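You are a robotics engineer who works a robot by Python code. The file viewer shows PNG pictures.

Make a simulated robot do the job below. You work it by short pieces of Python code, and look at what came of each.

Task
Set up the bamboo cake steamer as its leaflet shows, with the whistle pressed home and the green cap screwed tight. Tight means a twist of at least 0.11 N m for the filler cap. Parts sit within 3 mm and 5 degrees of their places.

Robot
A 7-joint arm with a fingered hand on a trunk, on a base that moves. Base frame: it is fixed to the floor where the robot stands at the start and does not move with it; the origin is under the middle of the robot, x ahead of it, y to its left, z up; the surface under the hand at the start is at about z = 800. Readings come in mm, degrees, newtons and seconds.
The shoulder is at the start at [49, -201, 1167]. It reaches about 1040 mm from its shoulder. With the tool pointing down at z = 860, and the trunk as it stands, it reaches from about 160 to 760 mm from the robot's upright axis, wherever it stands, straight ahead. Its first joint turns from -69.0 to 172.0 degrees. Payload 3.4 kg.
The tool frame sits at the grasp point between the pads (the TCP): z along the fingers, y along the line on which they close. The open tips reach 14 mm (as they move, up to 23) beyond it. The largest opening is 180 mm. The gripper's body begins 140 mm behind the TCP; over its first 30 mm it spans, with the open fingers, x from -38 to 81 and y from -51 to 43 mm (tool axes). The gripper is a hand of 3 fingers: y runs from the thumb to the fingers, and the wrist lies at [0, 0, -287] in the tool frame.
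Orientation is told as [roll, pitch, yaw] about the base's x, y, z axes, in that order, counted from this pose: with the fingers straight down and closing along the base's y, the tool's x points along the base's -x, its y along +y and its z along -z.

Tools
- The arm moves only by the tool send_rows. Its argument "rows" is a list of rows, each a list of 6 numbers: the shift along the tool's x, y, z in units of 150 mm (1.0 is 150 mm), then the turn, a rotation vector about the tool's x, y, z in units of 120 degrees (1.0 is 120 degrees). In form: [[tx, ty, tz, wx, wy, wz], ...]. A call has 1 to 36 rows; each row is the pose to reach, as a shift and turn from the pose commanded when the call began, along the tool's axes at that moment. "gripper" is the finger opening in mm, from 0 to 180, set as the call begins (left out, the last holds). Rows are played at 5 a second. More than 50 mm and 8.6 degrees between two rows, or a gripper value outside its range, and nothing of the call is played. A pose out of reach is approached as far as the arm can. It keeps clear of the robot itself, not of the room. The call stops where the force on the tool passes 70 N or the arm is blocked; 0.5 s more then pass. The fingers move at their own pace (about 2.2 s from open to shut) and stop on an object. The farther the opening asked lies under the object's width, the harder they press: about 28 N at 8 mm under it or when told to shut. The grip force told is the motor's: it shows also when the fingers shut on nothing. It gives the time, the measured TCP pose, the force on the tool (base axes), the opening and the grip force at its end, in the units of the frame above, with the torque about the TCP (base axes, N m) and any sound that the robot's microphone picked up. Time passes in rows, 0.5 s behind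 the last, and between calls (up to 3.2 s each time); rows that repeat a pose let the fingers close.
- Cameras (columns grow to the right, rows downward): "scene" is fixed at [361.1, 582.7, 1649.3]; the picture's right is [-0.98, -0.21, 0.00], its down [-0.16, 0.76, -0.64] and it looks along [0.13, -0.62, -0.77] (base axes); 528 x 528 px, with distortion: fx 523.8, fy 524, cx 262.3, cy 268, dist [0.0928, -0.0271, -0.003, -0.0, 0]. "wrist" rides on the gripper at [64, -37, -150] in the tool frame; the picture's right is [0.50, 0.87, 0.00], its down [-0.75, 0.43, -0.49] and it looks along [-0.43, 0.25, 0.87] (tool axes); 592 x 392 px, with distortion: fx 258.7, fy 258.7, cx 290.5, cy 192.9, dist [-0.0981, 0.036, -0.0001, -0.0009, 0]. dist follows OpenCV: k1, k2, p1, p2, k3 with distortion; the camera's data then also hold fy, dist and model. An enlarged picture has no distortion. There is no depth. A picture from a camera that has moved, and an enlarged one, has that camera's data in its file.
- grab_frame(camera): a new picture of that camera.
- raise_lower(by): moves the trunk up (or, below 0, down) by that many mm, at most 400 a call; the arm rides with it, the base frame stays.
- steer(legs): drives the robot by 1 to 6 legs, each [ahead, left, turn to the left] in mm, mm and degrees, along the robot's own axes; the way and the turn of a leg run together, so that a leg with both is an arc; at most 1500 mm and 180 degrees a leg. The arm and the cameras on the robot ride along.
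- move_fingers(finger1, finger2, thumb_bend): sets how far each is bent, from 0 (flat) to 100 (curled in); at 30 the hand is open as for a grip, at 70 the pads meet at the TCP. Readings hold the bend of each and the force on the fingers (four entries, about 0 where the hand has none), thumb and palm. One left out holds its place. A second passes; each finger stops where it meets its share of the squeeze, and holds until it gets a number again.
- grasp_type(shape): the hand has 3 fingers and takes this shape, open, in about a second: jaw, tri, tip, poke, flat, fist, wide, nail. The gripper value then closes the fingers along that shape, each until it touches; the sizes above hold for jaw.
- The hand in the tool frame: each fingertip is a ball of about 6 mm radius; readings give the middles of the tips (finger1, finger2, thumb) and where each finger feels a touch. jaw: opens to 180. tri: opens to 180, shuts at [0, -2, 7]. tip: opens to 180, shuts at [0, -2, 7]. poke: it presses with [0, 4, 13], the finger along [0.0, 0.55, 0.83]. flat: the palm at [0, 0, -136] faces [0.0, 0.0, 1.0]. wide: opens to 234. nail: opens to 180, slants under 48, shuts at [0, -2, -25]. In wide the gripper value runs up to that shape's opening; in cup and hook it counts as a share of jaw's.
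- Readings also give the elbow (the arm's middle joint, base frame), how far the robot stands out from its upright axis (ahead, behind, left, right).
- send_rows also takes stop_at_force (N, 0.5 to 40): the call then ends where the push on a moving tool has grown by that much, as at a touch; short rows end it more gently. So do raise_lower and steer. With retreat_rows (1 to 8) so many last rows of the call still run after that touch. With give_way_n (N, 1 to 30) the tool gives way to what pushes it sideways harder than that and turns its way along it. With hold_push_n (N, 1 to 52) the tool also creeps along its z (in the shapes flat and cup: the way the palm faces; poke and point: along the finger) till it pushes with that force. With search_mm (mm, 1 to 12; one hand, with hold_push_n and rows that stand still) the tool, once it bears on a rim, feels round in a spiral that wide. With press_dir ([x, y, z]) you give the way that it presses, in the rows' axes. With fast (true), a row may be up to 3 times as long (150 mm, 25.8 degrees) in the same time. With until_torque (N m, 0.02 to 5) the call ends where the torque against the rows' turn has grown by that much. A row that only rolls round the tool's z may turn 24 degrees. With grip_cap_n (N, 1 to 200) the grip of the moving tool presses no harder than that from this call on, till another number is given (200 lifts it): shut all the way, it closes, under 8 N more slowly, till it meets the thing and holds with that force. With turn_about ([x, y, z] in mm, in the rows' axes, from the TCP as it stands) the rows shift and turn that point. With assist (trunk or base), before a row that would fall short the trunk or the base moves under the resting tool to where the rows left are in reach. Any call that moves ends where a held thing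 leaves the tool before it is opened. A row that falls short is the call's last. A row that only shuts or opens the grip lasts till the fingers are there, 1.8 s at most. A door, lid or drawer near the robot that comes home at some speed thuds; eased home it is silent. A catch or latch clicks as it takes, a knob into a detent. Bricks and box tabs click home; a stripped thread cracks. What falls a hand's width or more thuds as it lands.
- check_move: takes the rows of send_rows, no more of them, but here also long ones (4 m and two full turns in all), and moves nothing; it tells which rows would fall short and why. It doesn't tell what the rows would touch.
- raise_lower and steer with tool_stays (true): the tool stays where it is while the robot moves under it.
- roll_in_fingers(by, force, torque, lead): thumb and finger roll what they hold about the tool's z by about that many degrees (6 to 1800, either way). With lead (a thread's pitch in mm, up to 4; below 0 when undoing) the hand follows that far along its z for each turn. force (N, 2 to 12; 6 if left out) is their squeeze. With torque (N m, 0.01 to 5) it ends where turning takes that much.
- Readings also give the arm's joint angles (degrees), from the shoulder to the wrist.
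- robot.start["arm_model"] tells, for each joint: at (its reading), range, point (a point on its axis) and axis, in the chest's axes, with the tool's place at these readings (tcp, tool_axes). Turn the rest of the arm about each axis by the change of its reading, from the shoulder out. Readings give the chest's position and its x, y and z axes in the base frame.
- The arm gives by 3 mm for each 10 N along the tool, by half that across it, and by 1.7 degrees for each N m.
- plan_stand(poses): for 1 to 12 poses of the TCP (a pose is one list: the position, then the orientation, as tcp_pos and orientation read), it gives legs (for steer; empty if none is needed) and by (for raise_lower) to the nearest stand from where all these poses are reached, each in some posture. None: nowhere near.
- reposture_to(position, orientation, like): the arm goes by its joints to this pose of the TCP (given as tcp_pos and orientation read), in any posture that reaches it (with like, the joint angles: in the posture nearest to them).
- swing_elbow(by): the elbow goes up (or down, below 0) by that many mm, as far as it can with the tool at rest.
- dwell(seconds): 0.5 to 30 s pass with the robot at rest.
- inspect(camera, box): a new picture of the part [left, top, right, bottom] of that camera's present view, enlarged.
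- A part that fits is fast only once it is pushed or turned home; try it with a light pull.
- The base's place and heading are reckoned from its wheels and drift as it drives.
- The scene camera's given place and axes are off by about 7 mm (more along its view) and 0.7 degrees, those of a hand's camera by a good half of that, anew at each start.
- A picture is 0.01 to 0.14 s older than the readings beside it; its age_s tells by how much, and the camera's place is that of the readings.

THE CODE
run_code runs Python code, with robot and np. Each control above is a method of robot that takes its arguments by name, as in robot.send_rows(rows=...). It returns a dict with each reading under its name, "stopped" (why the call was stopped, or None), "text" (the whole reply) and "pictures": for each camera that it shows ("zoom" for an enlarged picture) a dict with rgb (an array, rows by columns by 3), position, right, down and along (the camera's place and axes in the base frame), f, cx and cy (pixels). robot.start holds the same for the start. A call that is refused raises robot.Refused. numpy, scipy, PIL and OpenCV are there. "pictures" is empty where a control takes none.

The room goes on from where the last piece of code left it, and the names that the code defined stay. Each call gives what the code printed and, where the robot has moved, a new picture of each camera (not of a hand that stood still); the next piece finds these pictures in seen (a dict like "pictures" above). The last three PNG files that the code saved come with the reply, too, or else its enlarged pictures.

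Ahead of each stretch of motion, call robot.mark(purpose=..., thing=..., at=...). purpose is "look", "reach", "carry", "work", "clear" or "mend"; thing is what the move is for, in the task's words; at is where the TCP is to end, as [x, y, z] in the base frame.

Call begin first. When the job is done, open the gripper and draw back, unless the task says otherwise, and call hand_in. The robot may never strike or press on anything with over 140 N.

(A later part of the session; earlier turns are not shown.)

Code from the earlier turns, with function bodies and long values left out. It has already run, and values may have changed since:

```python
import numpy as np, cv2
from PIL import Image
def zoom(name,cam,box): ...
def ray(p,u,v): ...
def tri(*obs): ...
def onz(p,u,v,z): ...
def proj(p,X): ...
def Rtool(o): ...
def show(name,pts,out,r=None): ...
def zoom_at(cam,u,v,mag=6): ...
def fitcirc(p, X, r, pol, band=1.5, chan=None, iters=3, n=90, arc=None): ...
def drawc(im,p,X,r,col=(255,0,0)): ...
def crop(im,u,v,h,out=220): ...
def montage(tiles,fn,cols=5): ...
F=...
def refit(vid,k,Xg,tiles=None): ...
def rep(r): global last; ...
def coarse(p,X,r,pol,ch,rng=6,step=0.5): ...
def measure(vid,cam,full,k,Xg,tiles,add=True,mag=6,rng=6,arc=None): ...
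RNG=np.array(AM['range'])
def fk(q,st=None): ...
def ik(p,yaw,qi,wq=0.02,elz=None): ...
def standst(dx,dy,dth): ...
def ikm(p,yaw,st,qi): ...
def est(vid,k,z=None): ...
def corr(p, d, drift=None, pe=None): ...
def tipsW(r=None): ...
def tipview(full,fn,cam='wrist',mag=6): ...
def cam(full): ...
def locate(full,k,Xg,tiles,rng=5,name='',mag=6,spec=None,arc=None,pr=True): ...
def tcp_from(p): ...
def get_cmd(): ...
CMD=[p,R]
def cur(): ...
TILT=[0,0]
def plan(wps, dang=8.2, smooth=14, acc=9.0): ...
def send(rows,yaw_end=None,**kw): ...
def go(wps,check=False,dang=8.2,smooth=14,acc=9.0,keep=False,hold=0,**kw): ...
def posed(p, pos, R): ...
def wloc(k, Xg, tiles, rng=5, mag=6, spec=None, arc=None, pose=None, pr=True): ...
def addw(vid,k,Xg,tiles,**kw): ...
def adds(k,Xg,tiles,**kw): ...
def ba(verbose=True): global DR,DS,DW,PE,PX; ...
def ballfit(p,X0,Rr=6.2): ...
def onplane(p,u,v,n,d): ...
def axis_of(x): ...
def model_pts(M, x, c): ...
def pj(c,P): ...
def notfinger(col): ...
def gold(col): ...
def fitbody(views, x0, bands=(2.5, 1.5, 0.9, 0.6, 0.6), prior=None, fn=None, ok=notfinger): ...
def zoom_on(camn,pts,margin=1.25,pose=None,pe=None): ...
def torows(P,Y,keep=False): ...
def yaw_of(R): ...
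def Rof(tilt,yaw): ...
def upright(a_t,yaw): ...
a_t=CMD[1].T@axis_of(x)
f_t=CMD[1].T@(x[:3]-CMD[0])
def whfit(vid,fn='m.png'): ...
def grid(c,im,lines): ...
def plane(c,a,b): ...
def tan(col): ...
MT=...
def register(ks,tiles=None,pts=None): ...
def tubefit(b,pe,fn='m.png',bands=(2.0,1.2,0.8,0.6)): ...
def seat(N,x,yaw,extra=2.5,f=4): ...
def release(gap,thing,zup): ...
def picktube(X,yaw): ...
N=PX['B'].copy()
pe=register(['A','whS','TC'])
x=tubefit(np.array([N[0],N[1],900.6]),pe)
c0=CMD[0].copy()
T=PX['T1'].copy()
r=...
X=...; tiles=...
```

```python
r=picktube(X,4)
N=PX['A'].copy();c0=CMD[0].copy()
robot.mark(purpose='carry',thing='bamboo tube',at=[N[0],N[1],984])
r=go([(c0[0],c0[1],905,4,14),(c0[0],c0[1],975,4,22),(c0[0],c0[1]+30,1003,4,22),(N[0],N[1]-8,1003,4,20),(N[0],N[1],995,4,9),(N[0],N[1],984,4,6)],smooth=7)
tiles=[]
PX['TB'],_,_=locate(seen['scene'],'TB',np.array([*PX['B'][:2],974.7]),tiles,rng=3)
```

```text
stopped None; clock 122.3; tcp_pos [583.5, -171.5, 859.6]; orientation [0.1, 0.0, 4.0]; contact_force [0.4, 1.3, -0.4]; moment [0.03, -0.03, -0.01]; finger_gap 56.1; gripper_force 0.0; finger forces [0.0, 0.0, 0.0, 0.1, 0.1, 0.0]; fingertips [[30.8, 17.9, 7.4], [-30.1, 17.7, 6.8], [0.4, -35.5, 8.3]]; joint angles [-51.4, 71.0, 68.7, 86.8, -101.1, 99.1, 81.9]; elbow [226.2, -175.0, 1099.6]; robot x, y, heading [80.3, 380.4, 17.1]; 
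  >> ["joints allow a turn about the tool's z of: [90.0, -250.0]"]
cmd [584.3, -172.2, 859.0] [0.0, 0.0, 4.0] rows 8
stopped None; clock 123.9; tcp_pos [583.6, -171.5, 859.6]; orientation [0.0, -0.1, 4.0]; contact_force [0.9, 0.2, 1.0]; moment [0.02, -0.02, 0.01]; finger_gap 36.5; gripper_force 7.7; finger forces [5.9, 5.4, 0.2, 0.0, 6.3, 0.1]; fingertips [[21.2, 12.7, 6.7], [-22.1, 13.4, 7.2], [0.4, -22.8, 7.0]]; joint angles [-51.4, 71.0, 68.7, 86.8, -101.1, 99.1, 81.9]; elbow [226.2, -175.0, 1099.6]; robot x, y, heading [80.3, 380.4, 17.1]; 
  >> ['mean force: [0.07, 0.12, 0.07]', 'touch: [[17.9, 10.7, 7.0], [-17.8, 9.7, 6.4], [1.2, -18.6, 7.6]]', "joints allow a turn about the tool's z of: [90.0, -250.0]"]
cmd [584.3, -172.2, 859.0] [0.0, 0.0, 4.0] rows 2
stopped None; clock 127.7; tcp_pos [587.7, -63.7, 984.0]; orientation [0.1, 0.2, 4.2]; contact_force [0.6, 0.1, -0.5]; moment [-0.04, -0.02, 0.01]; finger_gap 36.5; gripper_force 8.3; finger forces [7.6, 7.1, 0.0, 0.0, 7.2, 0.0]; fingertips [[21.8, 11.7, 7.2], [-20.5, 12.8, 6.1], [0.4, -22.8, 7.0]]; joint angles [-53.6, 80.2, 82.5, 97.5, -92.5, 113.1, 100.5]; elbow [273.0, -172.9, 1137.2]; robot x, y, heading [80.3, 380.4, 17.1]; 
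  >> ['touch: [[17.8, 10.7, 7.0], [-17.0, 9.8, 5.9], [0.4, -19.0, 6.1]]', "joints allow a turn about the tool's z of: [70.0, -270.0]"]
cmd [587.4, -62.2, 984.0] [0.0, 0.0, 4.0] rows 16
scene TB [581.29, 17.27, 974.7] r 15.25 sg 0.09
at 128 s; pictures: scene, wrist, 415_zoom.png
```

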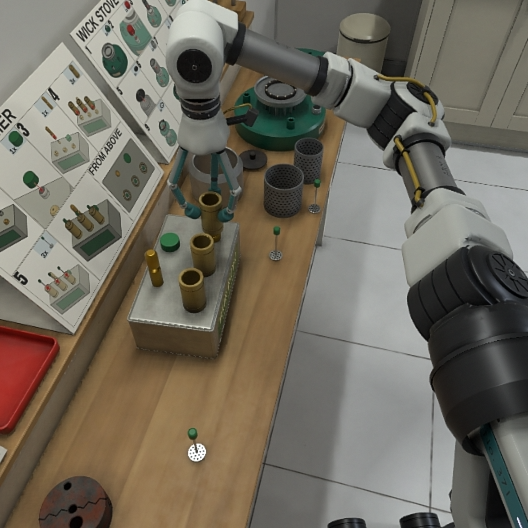

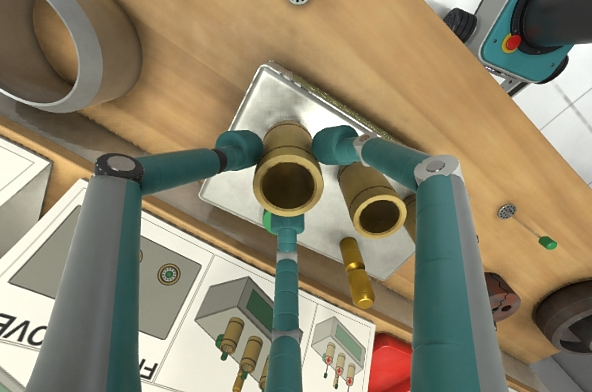

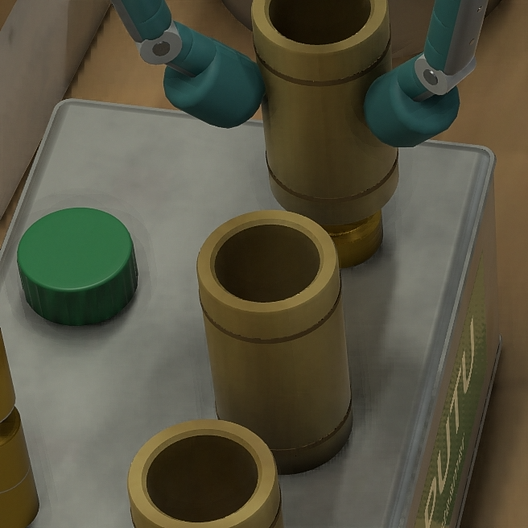

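```python
tiles=[];pe=register(['TB','whS'],tiles);montage(tiles,'m2.png',2)
x=tubefit(CMD[0]+[0,0,-58.6],pe);print('offset',(N-x[:3]).round(2))
```

```text
reg [-1.17, -0.21, 0.05, 0.0, 0.02, 0.02] res [0.1, -0.7, -0.1, 0.4]
tube [586.91, -62.44, 927.05, -0.37, 0.41] [0.05, 0.05, 0.03, 0.04, 0.05]
offset [  0.5   0.2 -12. ]
at 128 s; pictures: m2.png, m.png
```

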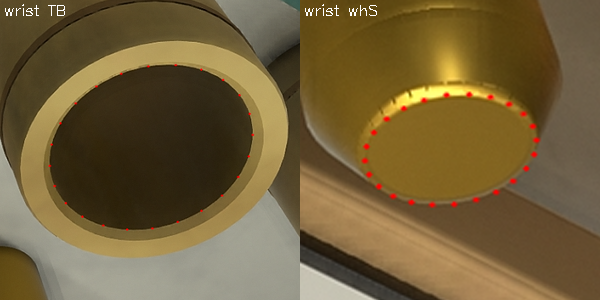

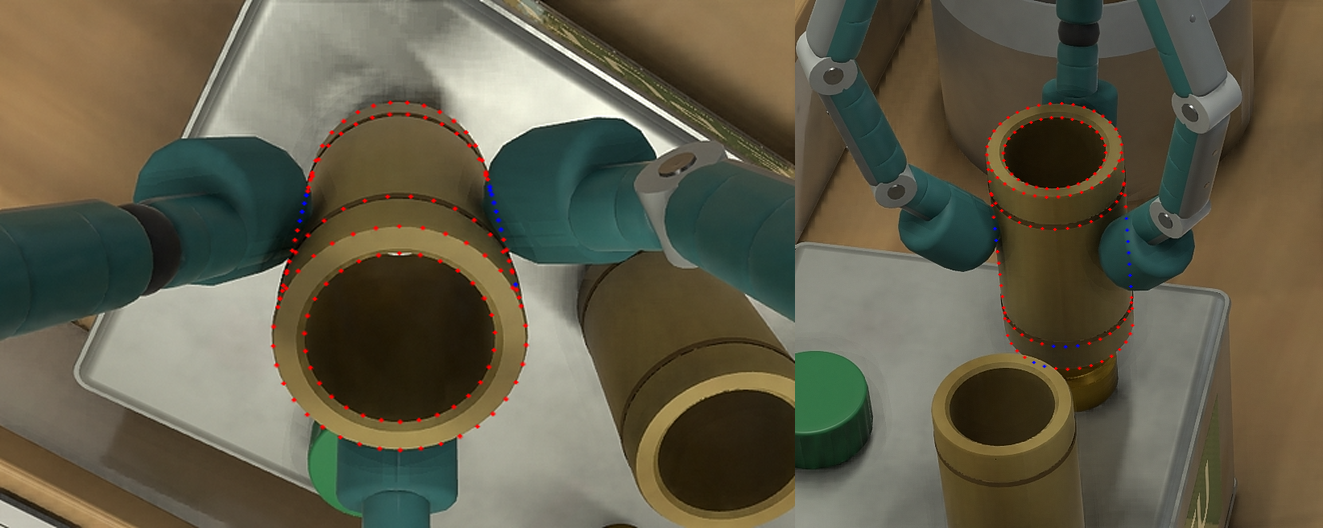

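```python
r=seat(N,x,4)
pe=register(['TB','whS']);x=tubefit(np.array([N[0],N[1],900.6]),pe)
for k in ('P2','P3'):
    b=np.array([*PX[k][:2],800.4]);vs=zoom_on('scene',[b-[15,0,10],b+[15,0,95]],1.0);im=vs['rgb'].copy()
    vs2=vs;drawc(im,vs,b,14);drawc(im,vs,b+[0,0,4],14);drawc(im,vs,b+[0,0,86],7);drawc(im,vs,b+[0,0,73],7)
    u,v=proj(vs,b+[0,0,44]);Image.fromarray(crop(im,u,v,150,800)).save(k+'.png')
print(PX['P1'],PX['P2'],PX['P3'])
```

```text
home z 957.4457309965907
stopped stopped in row 8: the force on the tool changed by as much as was asked; the commanded pose now lies on the row's line, as far along as the tool got; clock 130.2; tcp_pos [588.4, -62.4, 957.8]; orientation [0.1, 0.2, 4.2]; contact_force [0.0, -0.7, 2.8]; moment [0.01, -0.03, 0.01]; finger_gap 36.9; gripper_force 7.8; finger forces [8.2, 7.4, 0.0, 0.0, 7.7, 0.0]; fingertips [[20.8, 12.3, 6.4], [-21.1, 11.9, 6.1], [0.4, -22.8, 7.0]]; joint angles [-54.3, 78.9, 80.3, 98.5, -93.0, 110.0, 100.3]; elbow [270.0, -172.7, 1132.4]; robot x, y, heading [80.3, 380.4, 17.1]; 
  >> ['touch: [[17.5, 11.5, 7.2], [-17.9, 9.9, 5.7], [1.2, -19.2, 7.6]]', "joints allow a turn about the tool's z of: [70.0, -270.0]", "stopped in row 8: the force on the tool changed by as much as was asked; the commanded pose now lies on the row's line, as far along as the tool got"]
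cmd [587.9, -62.0, 956.9] [-0.0, -0.02, 4.0] rows 8
reg [-0.17, -1.32, -0.73, -0.07, 0.02, -0.02] res [-0.0, -0.3, -0.1, 0.1]
tube [587.55, -61.82, 900.38, 0.07, -0.02] [0.05, 0.07, 0.03, 0.04, 0.06]
[ 415.7 -285.4  888.5] [ 474.  -126.   888.4] [513.8 314.2 888.4]
at 130 s; pictures: scene, wrist, m.png, P2.png, P3.png
```

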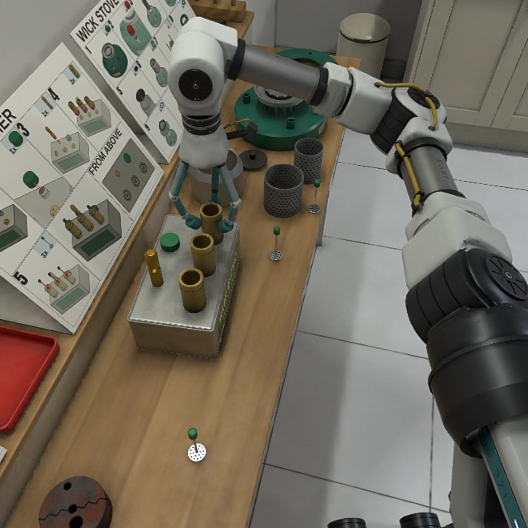

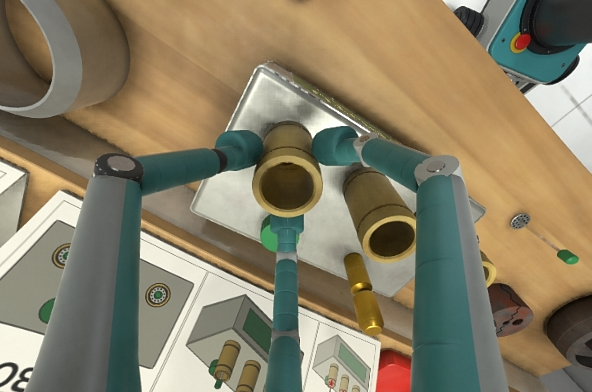

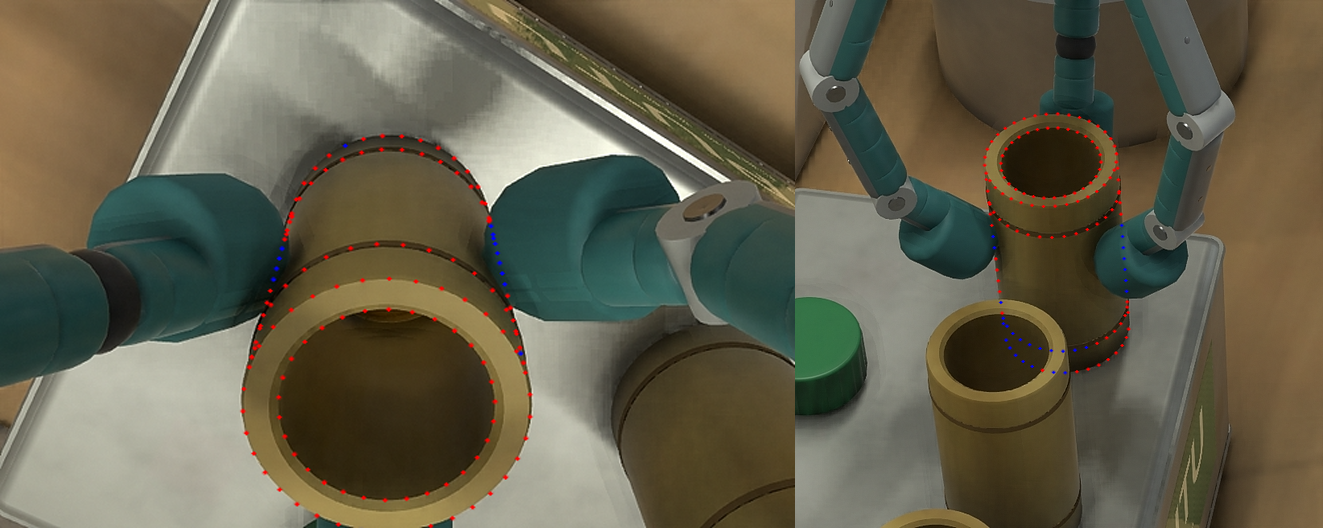

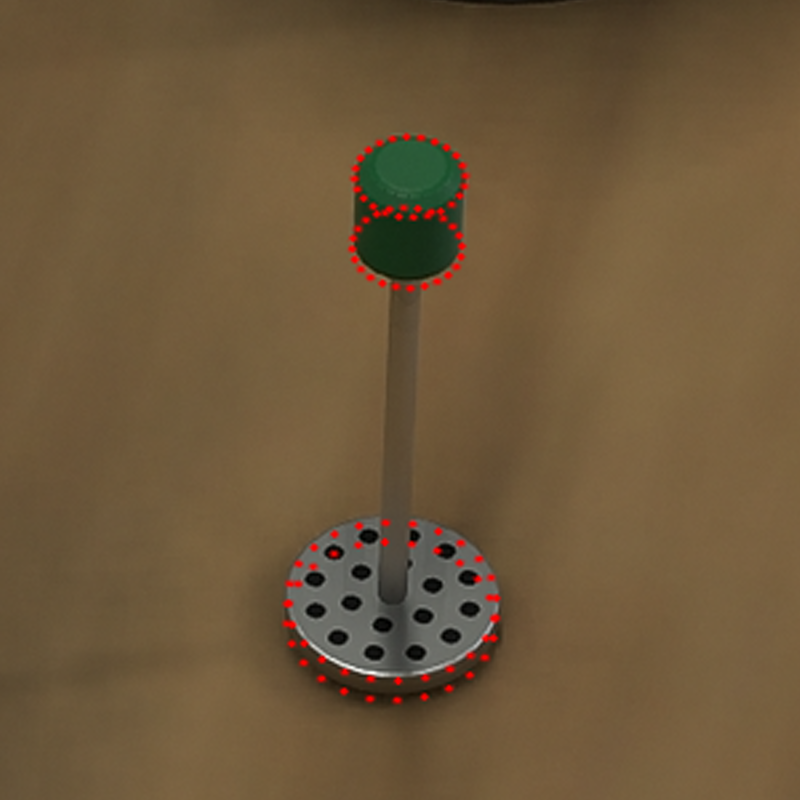

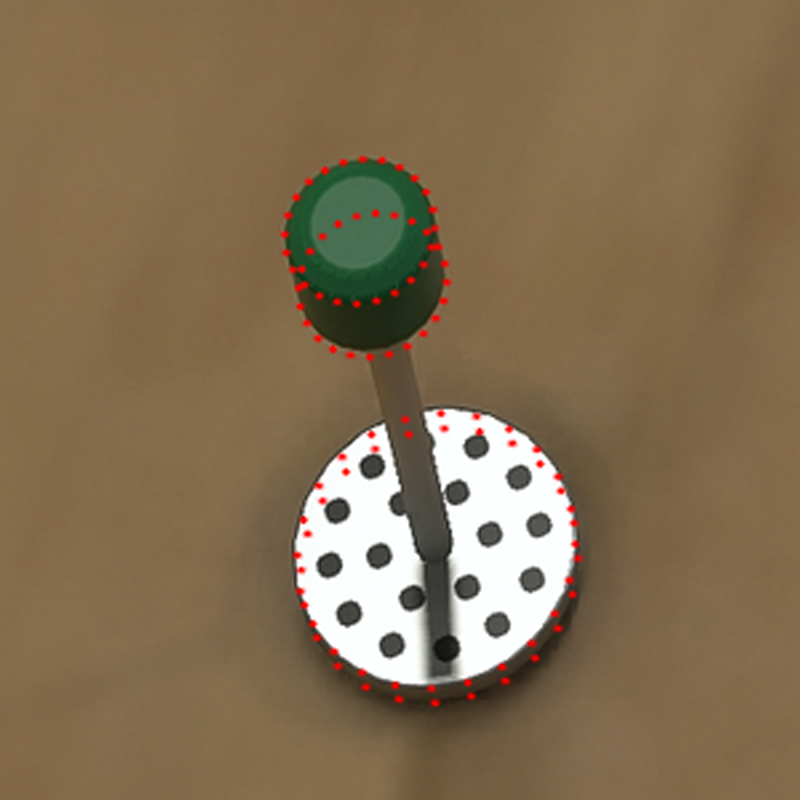

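```python
def chk(wps):
    rows=torows([w_[:3] for w_ in wps],[w_[3] for w_ in wps]);print(robot.check_move(rows=rows)['text'].split('\nfinger')[0])
c0=CMD[0];P1,P2,P3=PX['P1'],PX['P2'],PX['P3'];A,B,C=PX['A'],PX['B'],PX['C']
def seq(P,Nz,y1,y2): return [(P[0],P[1],980,y1),(P[0],P[1],887,y1),(P[0],P[1],1000,y1),((P[0]+Nz[0])/2,(P[1]+Nz[1])/2,1090,y2),(Nz[0],Nz[1],1090,y2),(Nz[0],Nz[1],1002,y2),(Nz[0],Nz[1],1045,y2)]
chk([(c0[0],c0[1],1015,4)]+seq(P1,A,4,4)+seq(P2,B,4,4)+seq(P3,C,4,4))
chk([(c0[0],c0[1],1015,4)]+seq(P2,A,4,4))
chk([(c0[0],c0[1],1015,4)]+seq(P1,A,30,30))
for nm,p in (('A',[*A[:2],1090]),('P1',[*P1[:2],887]),('P1up',[*P1[:2],1000]),('C',[*C[:2],1090]),('P3',[*P3[:2],887])):
    for dz in (0,100,150):
        st_=dict(last);st_['chest position']=np.array(last['chest position'])+[0,0,dz];keep_=last;last=st_
        out=[ik(np.array(p,float),4,np.array(keep_['joint angles']),elz=1163+dz+e_)[0].round().tolist() for e_ in (-30,)];last=keep_;print(nm,dz,out)
```

```text
would fall short: row 2, 4, 5, 6, 7, 8, 9, 11, 12, 13, 14, 15 (row 2: joint 1, 6 at its end (1 is at the shoulder); short by 250.0 mm and 0.0 degrees; another posture of the arm reaches the last pose; with assist the robot looks for a place from which the rows are in reach)
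would fall short: row 4, 5, 6, 7, 8 (row 4: joint 1, 6 at its end (1 is at the shoulder); short by 21.0 mm and 0.0 degrees; another posture of the arm reaches the last pose; with assist the robot looks for a place from which the rows are in reach)
would fall short: row 2, 4, 5, 6, 7, 8 (row 2: joint 1, 6 at its end (1 is at the shoulder); short by 250.0 mm and 23.0 degrees; another posture of the arm reaches the last pose; with assist the robot looks for a place from which the rows are in reach)
A 0 [[-66.0, 82.0, 104.0, 95.0, -89.0, 115.0, 100.0]]
A 100 [[-51.0, 81.0, 81.0, 96.0, -93.0, 114.0, 100.0]]
A 150 [[-61.0, 78.0, 83.0, 98.0, -92.0, 106.0, 100.0]]
P1 0 [[-66.0, 52.0, 92.0, 87.0, -102.0, 105.0, 60.0]]
P1 100 [[-66.0, 50.0, 77.0, 85.0, -101.0, 90.0, 60.0]]
P1 150 [[-66.0, 51.0, 70.0, 83.0, -100.0, 83.0, 60.0]]
P1up 0 [[-66.0, 55.0, 106.0, 87.0, -103.0, 115.0, 60.0]]
P1up 100 [[-66.0, 52.0, 93.0, 87.0, -102.0, 107.0, 60.0]]
P1up 150 [[-66.0, 51.0, 86.0, 87.0, -102.0, 100.0, 60.0]]
C 0 [[-36.0, 97.0, 71.0, 105.0, -76.0, 115.0, 127.0]]
C 100 [[-66.0, 92.0, 91.0, 111.0, -83.0, 107.0, 127.0]]
C 150 [[21.0, 85.0, -0.0, 113.0, -88.0, 105.0, 127.0]]
P3 0 [[-66.0, 119.0, 72.0, 125.0, -84.0, 83.0, 165.0]]
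P3 100 [[-66.0, 124.0, 55.0, 123.0, -93.0, 67.0, 168.0]]
P3 150 [[-66.0, 129.0, 46.0, 121.0, -96.0, 58.0, 170.0]]
at 130 s; pictures: scene, wrist
```

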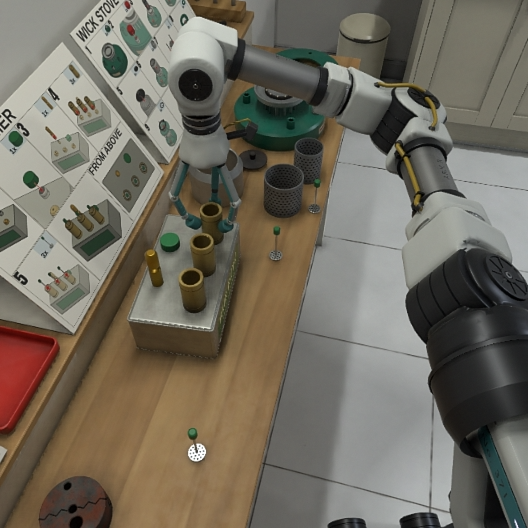

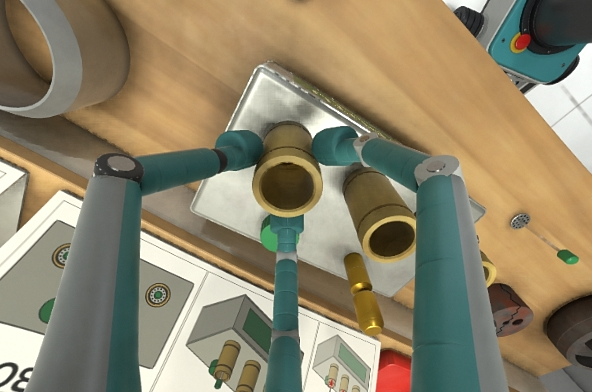

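```python
def margin_scan(p,yaw,dz):
    global last
    keep_=last;st_=dict(last);st_['chest position']=np.array(last['chest position'])+[0,0,dz];last=st_;best=[]
    for e_ in (-120,-80,-40,0,40,80,120,160):
        q,e,el=ik(np.array(p,float),yaw,np.array([-45,80 if e_<0 else 110,70,100,-90,95,100.]),elz=1163+dz+e_)
        best.append((np.minimum(q-RNG[:,0],RNG[:,1]-q).min().round(),e_,round(e,1)))
    last=keep_;return max(b for b in best if b[2]<0.5)[:2]
for dz in (110,140,170):
    print(dz,[(nm,*map(int,margin_scan(p,y,dz))) for nm,p,y in (('A',[*A[:2],1090],4),('mid',[490,-190,1080],4),('P1',[*P1[:2],887],4),('P1up',[*P1[:2],1000],4),('P2',[*P2[:2],887],4),('B',[*B[:2],1090],4),('C',[*C[:2],1090],20),('P3',[*P3[:2],887],30),('P3up',[530,260,1080],30))])
```

```text
110 [('A', 1, -40), ('mid', 0, -40), ('P1', 9, -120), ('P1up', 2, -80), ('P2', 11, -120), ('B', 1, -40), ('C', 31, 160), ('P3', 12, 120), ('P3up', 22, 160)]
140 [('A', 6, -40), ('mid', 0, -40), ('P1', 8, -120), ('P1up', 6, -120), ('P2', 11, -120), ('B', 6, -40), ('C', 31, 120), ('P3', 7, 120), ('P3up', 21, 120)]
170 [('A', 10, -40), ('mid', 5, -80), ('P1', 8, -120), ('P1up', 11, -120), ('P2', 10, -120), ('B', 11, -40), ('C', 30, 160), ('P3', 4, 80), ('P3up', 20, 160)]
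at 130 s; pictures: none, as the robot has not moved
```

```python
r=release(68,'bamboo tube',1118)
r=rep(robot.raise_lower(by=160));CMD[0],CMD[1],_=get_cmd();print(CMD[0],yaw_of(CMD[1]),last['chest position'])
tiles=[]
PX['TA'],_,_=locate(seen['scene'],'TA',np.array([*PX['A'][:2],974.7]),tiles,rng=3)
for k in ('TB','TC'): locate(seen['scene'],k,PX[k],tiles,rng=3)
montage(tiles,'m2.png',3)
```

```text
stopped None; clock 131.2; tcp_pos [587.8, -62.1, 958.5]; orientation [0.1, 0.3, 4.2]; contact_force [0.7, -0.9, -0.3]; moment [-0.01, 0.0, 0.0]; finger_gap 56.2; gripper_force 0.1; finger forces [0.0, 0.0, 0.1, 0.0, 0.1, 0.0]; fingertips [[30.3, 18.2, 7.0], [-30.2, 17.5, 7.0], [0.0, -34.3, 7.3]]; joint angles [-54.2, 79.0, 80.3, 98.6, -93.0, 110.1, 100.5]; elbow [270.0, -172.7, 1132.4]; robot x, y, heading [80.3, 380.4, 17.1]; 
  >> ["joints allow a turn about the tool's z of: [70.0, -270.0]"]
cmd [587.9, -62.0, 958.4] [-0.0, -0.02, 4.0] rows 2
stopped None; clock 133.8; tcp_pos [587.5, -62.7, 1117.7]; orientation [0.1, -0.1, 4.2]; contact_force [-0.1, -0.2, -0.6]; moment [0.04, -0.02, -0.02]; finger_gap 67.0; gripper_force 0.0; finger forces [0.0, 0.0, 0.1, 0.0, 0.0, 0.1]; fingertips [[35.5, 20.4, 7.6], [-35.4, 20.1, 7.9], [0.2, -39.8, 7.7]]; joint angles [-19.3, 79.2, 45.2, 95.2, -99.1, 115.3, 100.1]; elbow [277.2, -166.3, 1261.0]; robot x, y, heading [80.3, 380.4, 17.1]; 
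[ 587.9  -61.9 1119. ] 4.003255029414004 [87.5, 374.1, 1316.0]
scene TA [587.44, -61.49, 974.7] r 15.26 sg 0.12
scene TB [581.29, 17.26, 974.7] r 15.25 sg 0.12
scene TC [575.8, 97.6, 974.7] r 15.26 sg 0.08
at 134 s; pictures: scene, wrist, m2.png
```

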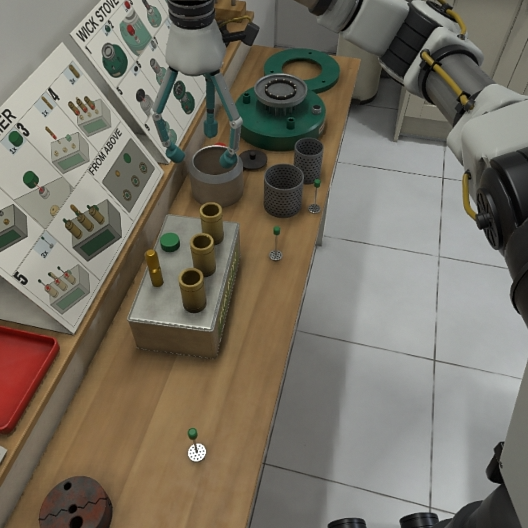

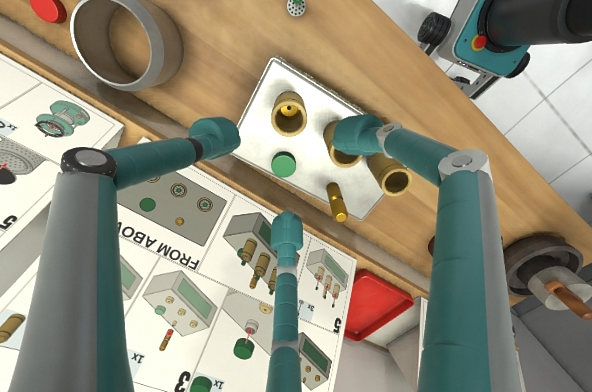

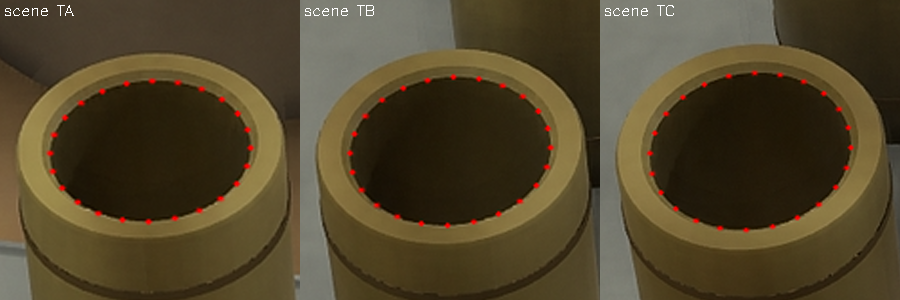

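```python
b=np.array([489,-283,800.4]);vs=zoom_on('scene',[b+[dx,dy,dz] for dx in (-80,50) for dy in (-45,45) for dz in (0,90)],1.0)
best=[]
for R_ in (42,43,44,45,46):
    for H in (80,84,88):
        pass
Xf,rf,sg=fitcirc(vs,b,44,0,3.0,None,arc=(10,170));print(Xf,rf,sg)
for z in (878,882,886,890):
    print(z,fitcirc(vs,coarse(vs,[489,-283,z],44,-1,None,10),44,-1,2.0,None))
im=vs['rgb'].copy();drawc(im,vs,Xf,rf);drawc(im,vs,Xf+[0,0,84],rf,(255,255,0));Image.fromarray(im).save('m.png')
p=zoom_at('wrist',190,320,2.6);Image.fromarray(p['rgb'][::-1,::-1]).save('leaf.png')
chk(seq(P1,A,32,4)+seq(P2,B,4,4)+seq(P3,C,20,20))
```

```text
[ 490.7 -286.   800.4] 43.96923554881675 0.12871990175854897
878 (array([ 490.3, -284.1,  878. ]), np.float64(44.465200773660285), np.float64(0.5905941415267204))
882 (array([ 491.3, -290.1,  882. ]), np.float64(44.176788671404225), np.float64(0.24009552153162872))
886 (array([ 490.5, -285.5,  886. ]), np.float64(43.94816636452946), np.float64(0.24244731577443446))
890 (array([ 489.8, -280.9,  890. ]), np.float64(43.72156868014629), np.float64(0.24687562083709302))
every row is in reach
at 134 s; pictures: scene, wrist, m.png, leaf.png
```

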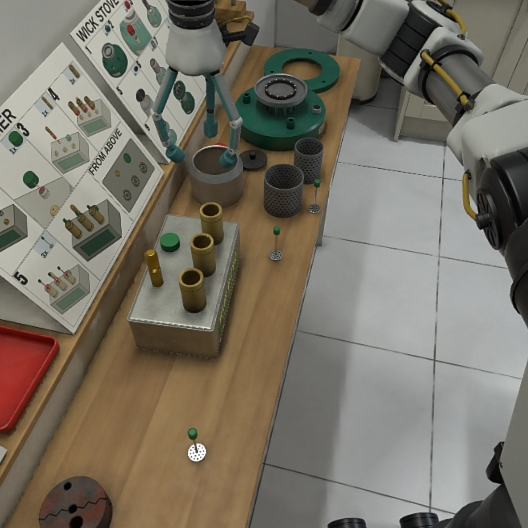

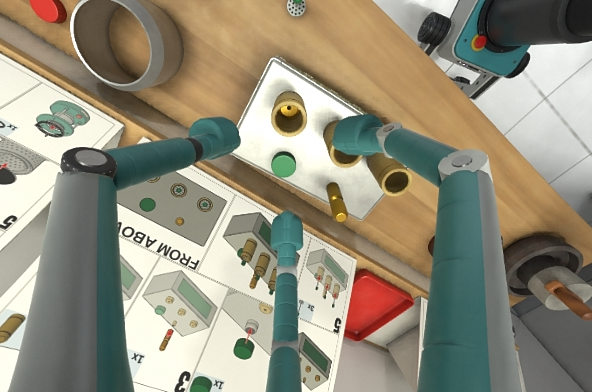

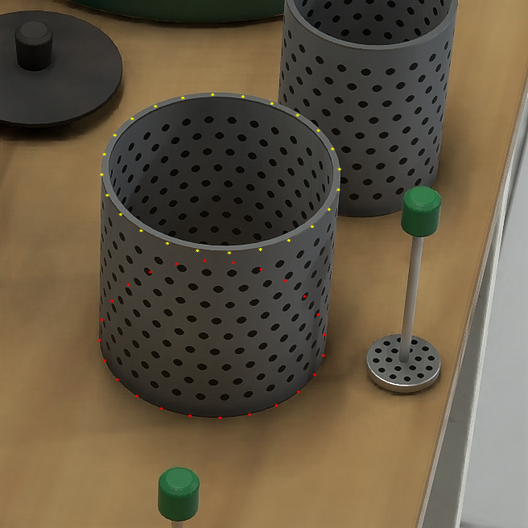

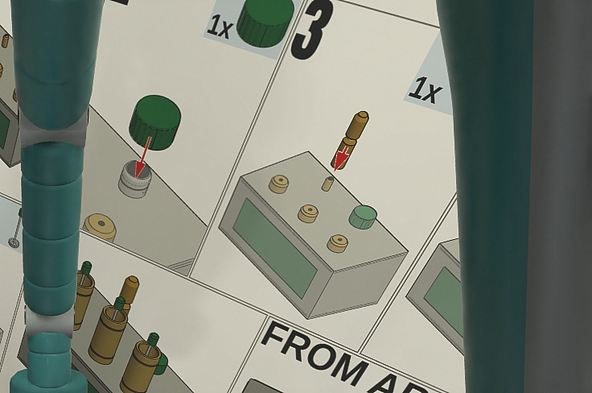

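```python
robot.mark(purpose='reach',thing='pusher',at=[P1[0],P1[1],915])
r=go([(P1[0]+25,P1[1]+32,1005,27,30),(P1[0],P1[1],965,30,20),(P1[0],P1[1],935,30,12),(P1[0],P1[1],915,30,7)],smooth=9,gripper=34)
if isinstance(r,dict):
    tiles=[];X,rr,o=wloc('P1',PX['P1'],tiles,rng=4);montage(tiles,'m.png',1)
```

```text
stopped None; clock 138.9; tcp_pos [416.0, -285.9, 915.6]; orientation [0.2, -0.2, 30.2]; contact_force [0.0, 0.1, -0.1]; moment [-0.01, -0.03, -0.01]; finger_gap 34.7; gripper_force 0.0; finger forces [0.0, 0.1, 0.0, 0.0, 0.0, 0.0]; fingertips [[20.8, 10.4, 6.9], [-20.5, 11.7, 6.9], [0.0, -23.8, 7.1]]; joint angles [-51.9, 48.4, 71.5, 85.2, -115.1, 98.1, 32.8]; elbow [82.0, -150.5, 1171.6]; robot x, y, heading [80.3, 380.4, 17.1]; 
  >> ["joints allow a turn about the tool's z of: [150.0, -200.0]"]
cmd [415.7, -285.4, 915.0] [0.0, 0.0, 30.0] rows 19
wloc P1 [415.54, -283.81, 888.55] r 4.39 sg 0.07 minus cmd [-0.13, 1.58, -26.45]
at 139 s; pictures: scene, wrist, m.png
```

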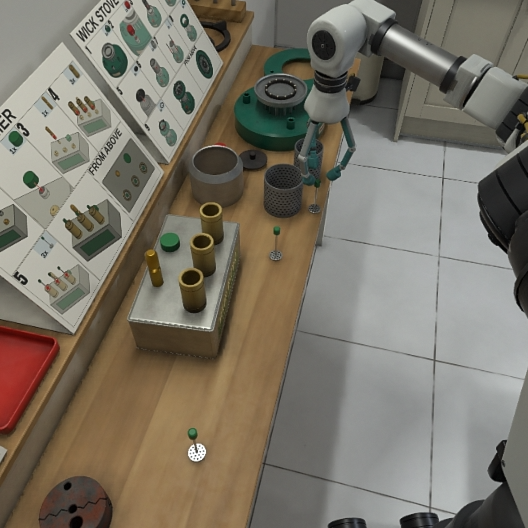

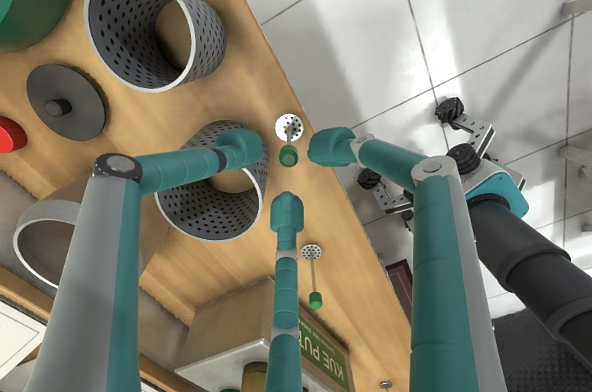

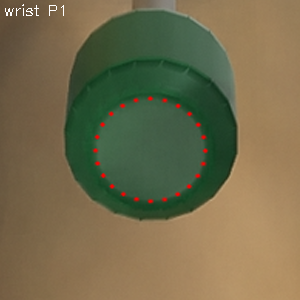

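```python
MP=[('ring',88.0,4.45,'full',20),('side',76,85.5,7.0,6),('ring',74.8,7.0,'near',10),('ring',4.8,14.2,'full',30),('side',12,68,2.0,10)]
def pushfit(b,pe=None,pose=None,fn='m.png',both=True,bands=(2.0,1.2,0.8,0.6),lean=(0,0),prior=None,M=None):
    M=M or MP;pts=[b+[dx,dy,dz] for dx in(-14,14) for dy in (-14,14) for dz in (-10,90)]
    V=[(zoom_on('wrist',pts,1.05,pe=pe,pose=pose),M)]
    if both: V.append((zoom_on('scene',pts,1.05),M))
    x,sd=fitbody(V,[*b,*lean],fn=fn,bands=bands,prior=prior);print('pusher',x.round(2).tolist(),sd.round(2).tolist());return x
robot.mark(purpose='reach',thing='pusher',at=[X[0],X[1],887.5])
r=go([(X[0],X[1]-0.3,906,30,5),(X[0],X[1]-0.3,887.5,30,5)],smooth=2)
tiles=[];X,rr,o=wloc('P1',PX['P1'],tiles,rng=3);montage(tiles,'m2.png',1)
x=pushfit(np.array([X[0],X[1],800.4]),pose=CMD,both=False,prior=lambda x:(x[2]-800.4)/0.2)
```

```text
stopped None; clock 140.6; tcp_pos [416.9, -282.6, 887.6]; orientation [0.2, -0.2, 30.2]; contact_force [-0.4, 0.8, -1.0]; moment [0.02, 0.01, 0.02]; finger_gap 34.7; gripper_force 0.2; finger forces [0.0, 0.1, 0.1, 0.0, 0.0, 0.1]; fingertips [[20.8, 10.4, 6.9], [-20.5, 11.7, 6.9], [0.0, -23.8, 7.1]]; joint angles [-50.8, 47.5, 68.1, 84.3, -116.0, 95.1, 32.6]; elbow [79.4, -147.9, 1161.5]; robot x, y, heading [80.3, 380.4, 17.1]; 
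  >> ["joints allow a turn about the tool's z of: [150.0, -200.0]"]
cmd [415.5, -284.1, 887.5] [0.0, 0.0, 30.0] rows 6
wloc P1 [415.5, -284.81, 888.55] r 4.37 sg 0.03 minus cmd [-0.04, -0.7, 1.05]
pusher [415.4, -285.1, 799.44, 0.26, 0.4] [0.06, 0.09, 0.34, 0.04, 0.05]
at 141 s; pictures: scene, wrist, m2.png, m.png
```

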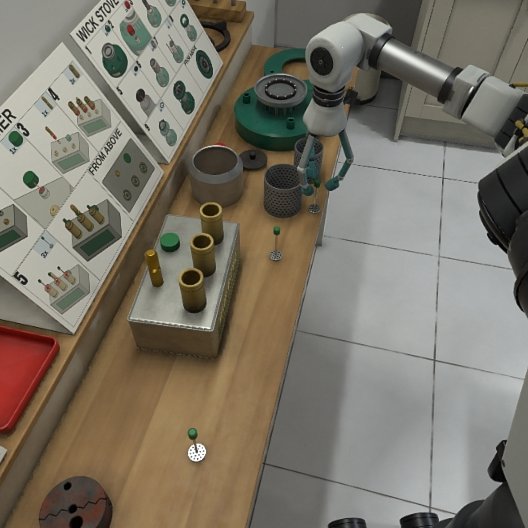

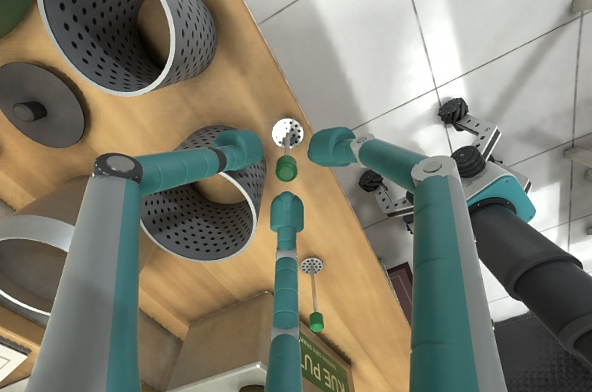

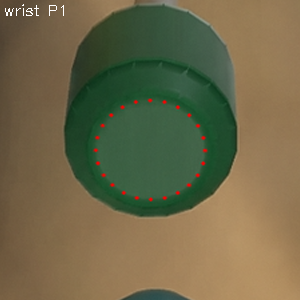

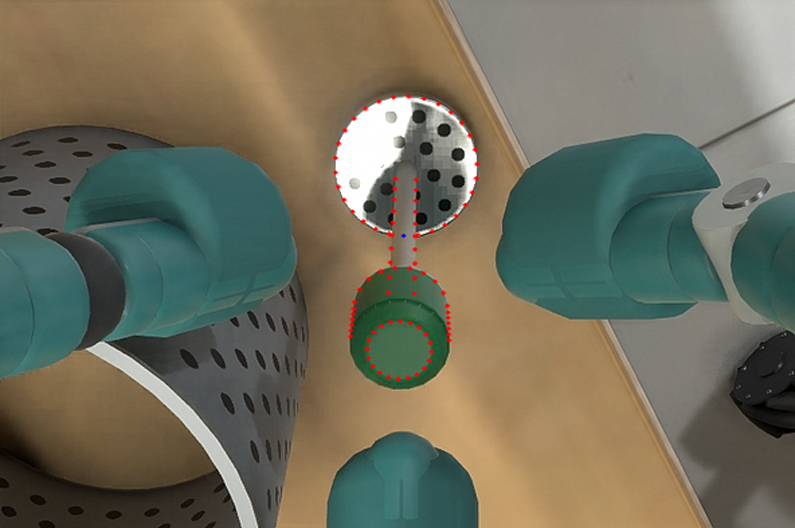

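```python
r=send([[0]*6]*3,gripper=4,grip_cap_n=5)
x=pushfit(np.array([CMD[0][0],CMD[0][1],800.2]),pose=CMD,both=False,prior=lambda x:(x[2]-800.2)/0.3,bands=(3,2,1.2,0.8,0.6))
```

```text
stopped None; clock 142.3; tcp_pos [416.6, -282.6, 887.4]; orientation [0.2, -0.2, 30.2]; contact_force [0.3, -0.5, -0.3]; moment [0.0, 0.0, -0.01]; finger_gap 13.4; gripper_force 4.6; finger forces [4.2, 4.2, 0.0, 0.0, 4.4, 0.0]; fingertips [[8.5, 5.5, 6.6], [-10.7, 5.6, 6.0], [0.2, -11.3, 5.1]]; joint angles [-50.8, 47.5, 68.1, 84.3, -116.0, 95.1, 32.5]; elbow [79.4, -147.9, 1161.5]; robot x, y, heading [80.3, 380.4, 17.1]; 
  >> ['mean force: [0.01, -0.03, 0.1]', 'touch: [[5.4, 3.8, 7.6], [-7.1, 4.7, 5.9], [-0.2, -7.5, 6.9]]', "joints allow a turn about the tool's z of: [150.0, -200.0]"]
cmd [415.5, -284.1, 887.5] [0.0, 0.0, 30.0] rows 3
pusher [418.6, -285.14, 800.36, -0.78, 1.34] [0.06, 0.08, 0.31, 0.05, 0.06]
at 142 s; pictures: scene, wrist, m.png
```

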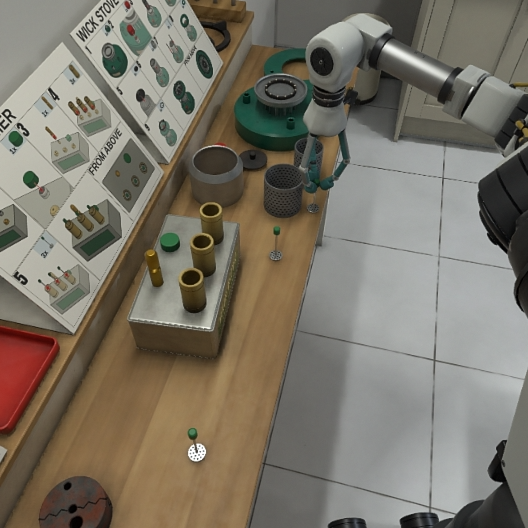

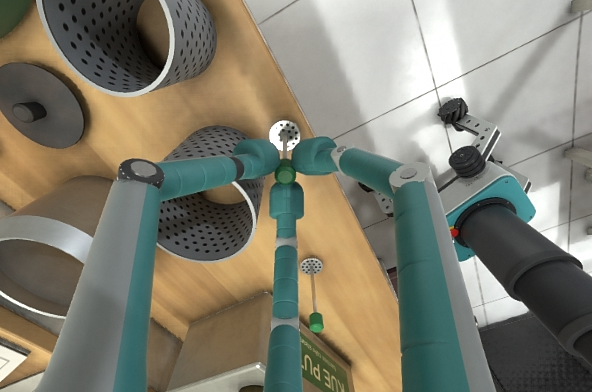

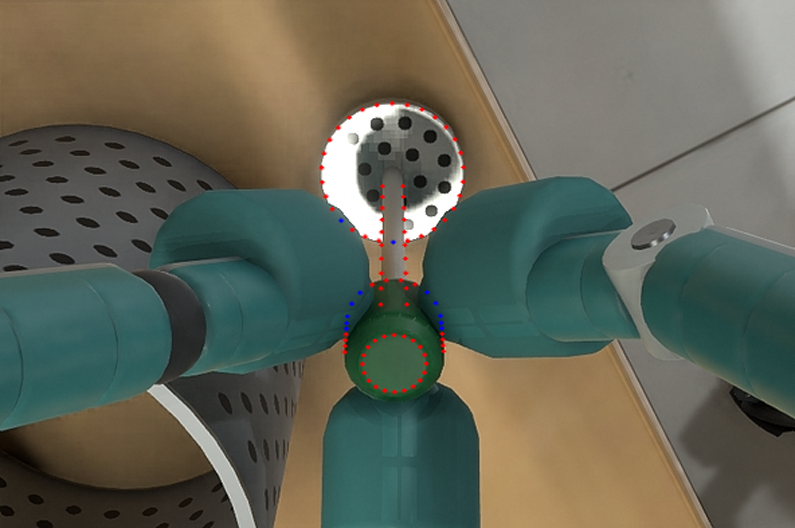

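```python
def aim(x,K,yaw,above=9):
    global a_t,f_t
    a_t=CMD[1].T@axis_of(x);f_t=CMD[1].T@(x[:3]-CMD[0])
    TILT[:]=upright(a_t,yaw);t=np.array([K[0],K[1],976+above])-Rof(TILT,yaw)@f_t;print('tilt',np.round(TILT,2),'target',t);return t
t=aim(x,PX['TA'],20);c0=CMD[0].copy()
robot.mark(purpose='carry',thing='pusher',at=[float(v) for v in t])
r=go([(c0[0]-3,c0[1],925,30,10),(c0[0]-3,c0[1]+3,995,30,16),(470,-215,1070,26,28),(t[0]-30,t[1]-38,1096,21,28),(t[0],t[1],1092,20,14),(t[0],t[1],t[2],20,6)],smooth=7)
```

```text
tilt [1.5 0.5] target [ 585.4  -62.2 1072.2]
stopped None; clock 148.4; tcp_pos [586.7, -61.3, 1073.5]; orientation [1.7, -0.3, 20.1]; contact_force [0.6, -0.3, -1.0]; moment [-0.01, 0.0, -0.02]; finger_gap 12.0; gripper_force 5.1; finger forces [4.6, 3.8, 0.1, 0.0, 3.6, 0.0]; fingertips [[8.2, 4.6, 6.6], [-11.2, 6.1, 7.2], [-0.8, -11.1, 7.5]]; joint angles [-46.4, 79.9, 60.9, 95.3, -94.4, 103.9, 83.8]; elbow [255.6, -175.2, 1280.7]; robot x, y, heading [80.3, 380.4, 17.1]; 
  >> ['touch: [[4.3, 4.3, 6.8], [-7.3, 3.3, 7.8], [-0.3, -6.7, 6.6]]', "joints allow a turn about the tool's z of: [90.0, -250.0]"]
cmd [585.4, -62.2, 1072.2] [1.55, 0.0, 20.0] rows 25
at 148 s; pictures: scene, wrist
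```

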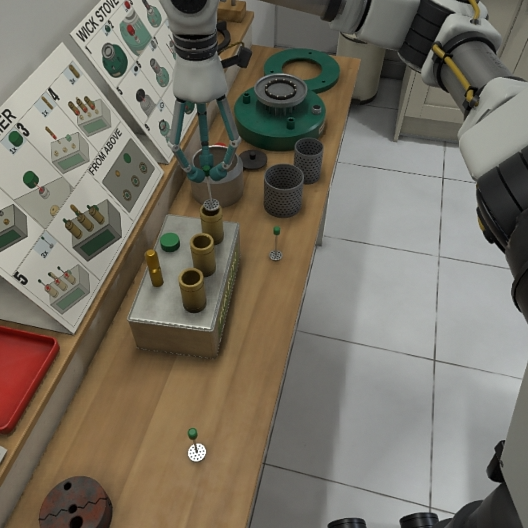

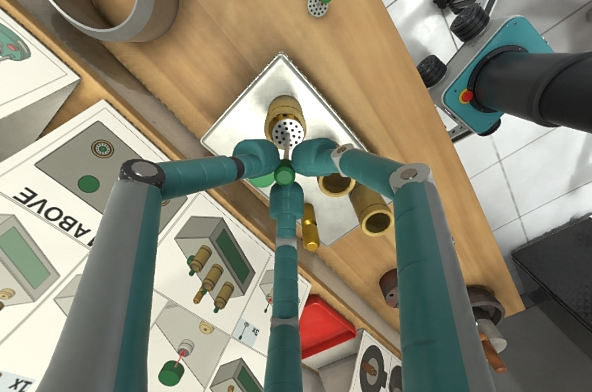

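```python
tiles=[];pe=register(['TC','whS','TB'],tiles);montage(tiles,'m2.png',3)
def tubecheck(K,pe):
    b=np.array([K[0],K[1],900.4]);vw=zoom_on('wrist',[b+[dx,dy,dz] for dx in(-20,20) for dy in (-20,20) for dz in (0,75)],1.05,pe=pe)
    xt,sd=fitbody([(vw,MT)],[*b,0,0],ok=tan,bands=(1.2,0.8,0.6),prior=lambda x:np.r_[(x[2]-900.4)/0.02,x[3:]/0.02]);print('tube in wrist view',xt.round(2).tolist(),'known',K.round(2).tolist());return xt
xt=tubecheck(PX['TA'],pe)
x=pushfit(CMD[0]+CMD[1]@f_t,pe=pe,bands=(3,2,1.2,0.8,0.6));print('offset',(PX['TA']-x[:3]).round(2))
```

```text
reg [-0.01, -0.19, 0.21, -0.01, -0.06, -0.02] res [-0.6, -0.2, -0.1, 1.9, 0.7, -0.9]
tube in wrist view [587.69, -61.53, 900.4, 0.1, 0.0] known [587.44, -61.49, 974.7]
pusher [585.06, -60.75, 986.72, 2.13, -0.85] [0.03, 0.04, 0.06, 0.03, 0.05]
offset [  2.4  -0.7 -12. ]
at 148 s; pictures: m2.png, m.png
```

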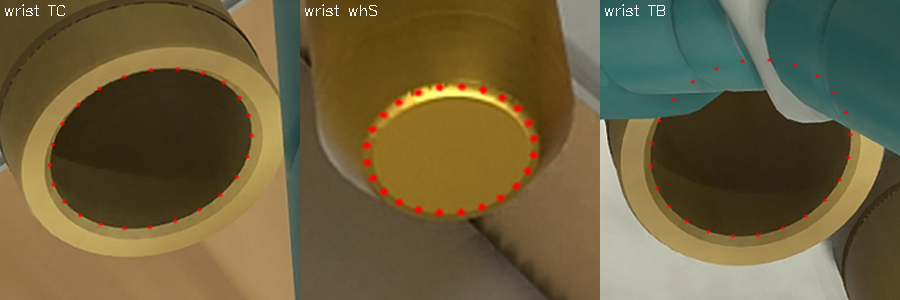

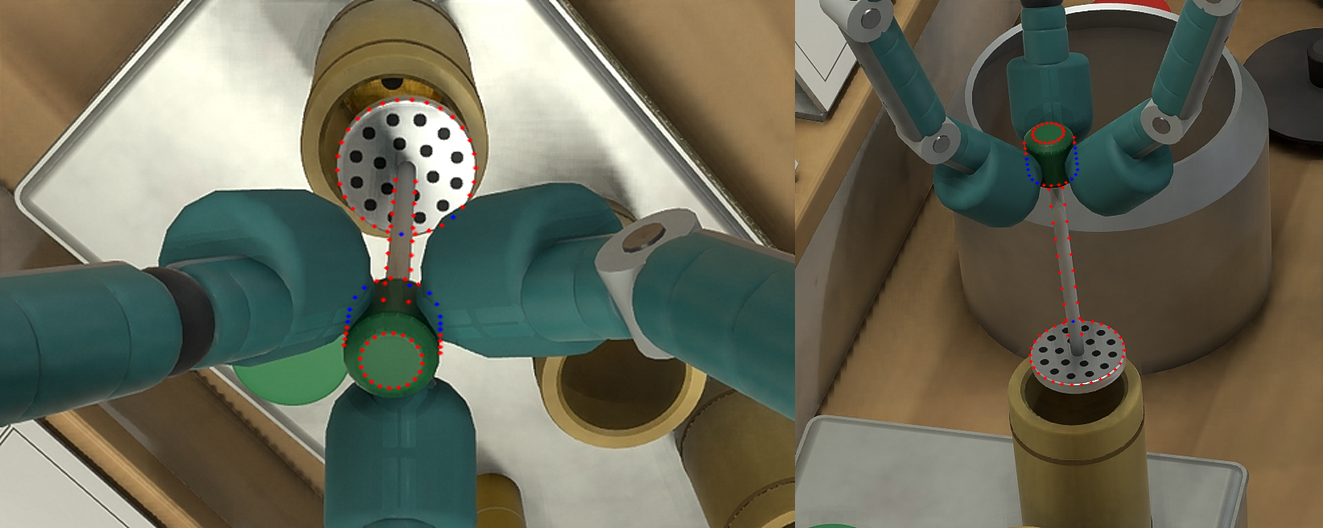

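```python
def insert(x,K,yaw,extra=1.0):
    t=aim(x,K,yaw,above=5);zh=t[2]-(981-915.0)
    robot.mark(purpose='carry',thing='pusher',at=[t[0],t[1],zh])
    c0,Rc,y0=cur();n1=4
    P=[c0+(t-c0)*f for f in (0.3,0.65,0.9,1.0)];rows=torows(P,[yaw]*n1)
    zs=np.r_[t[2]-np.array([2.5,5.5,9]),np.arange(t[2]-14,zh+3,-5.0),zh+1.5,zh-extra]
    for z in zs: rows.append([float(v) for v in np.r_[Rc.T@(np.array([t[0],t[1],z])-c0)/150,rows[n1-1][3:]]])
    print('home z',zh,robot.check_move(rows=rows)['text'].split('\n')[0])
    return send(rows,yaw,stop_at_force=2.5)
r=insert(x,(PX['TA']+[xt[0],xt[1],974.7])/2,20)
```

```text
tilt [ 0.6 -1.6] target [ 584.7  -61.6 1066.4]
home z 1000.4256898147482 every row is in reach
stopped None; clock 152.6; tcp_pos [584.4, -61.7, 999.5]; orientation [0.2, -1.5, 20.1]; contact_force [0.7, -0.3, 2.0]; moment [0.01, 0.04, 0.03]; finger_gap 13.0; gripper_force 5.0; finger forces [4.2, 4.8, 0.1, 0.0, 4.1, 0.0]; fingertips [[8.2, 4.6, 6.6], [-11.4, 5.9, 5.3], [-0.8, -11.1, 7.5]]; joint angles [-45.5, 76.0, 51.5, 97.8, -99.0, 94.4, 83.8]; elbow [240.4, -178.7, 1258.8]; robot x, y, heading [80.3, 380.4, 17.1]; 
  >> ['touch: [[4.8, 4.0, 6.4], [-7.2, 3.6, 5.6], [0.3, -6.7, 6.8]]', "joints allow a turn about the tool's z of: [90.0, -250.0]"]
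cmd [584.6, -61.7, 998.8] [0.02, -1.7, 19.98] rows 19
at 153 s; pictures: scene, wrist
```

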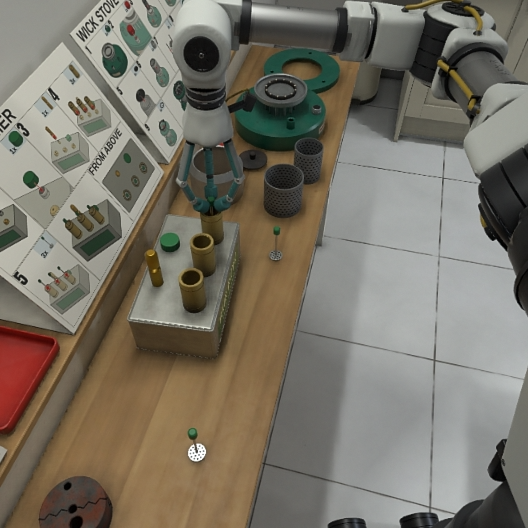

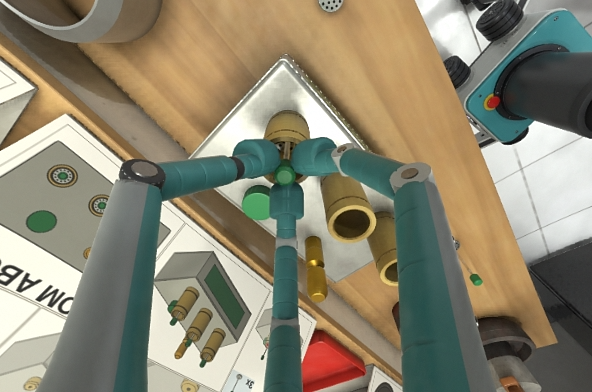

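```python
def knob(K,pe,tiles):
    Xg=np.array([K[0],K[1],1003.]);_,_,o1=locate(seen['scene'],'P1',Xg,tiles,rng=4,pr=False);_,_,o2=locate(seen['wrist'],'P1',Xg,tiles,rng=4,pr=False)
    X,e=tri((corr(o1['p'],DS),o1['u'],o1['v']),(corr(o2['p'],DW,None,pe),o2['u'],o2['v']));print('knob top',X.round(2).tolist(),np.round(e,2),'tube',K.round(2).tolist());return X
tiles=[];pe=register(['TB','whS','capF'],tiles);knob(PX['TA'],pe,tiles);montage(tiles,'m.png',5)
```

```text
reg [-1.01, -0.82, -0.06, -0.04, 0.06, -0.05] res [0.9, -0.3, -0.7, 0.2, -0.1, -0.3]
knob top [585.37, -62.65, 1000.96] [1.3 1.3] tube [587.44, -61.49, 974.7]
at 153 s; pictures: m.png
```

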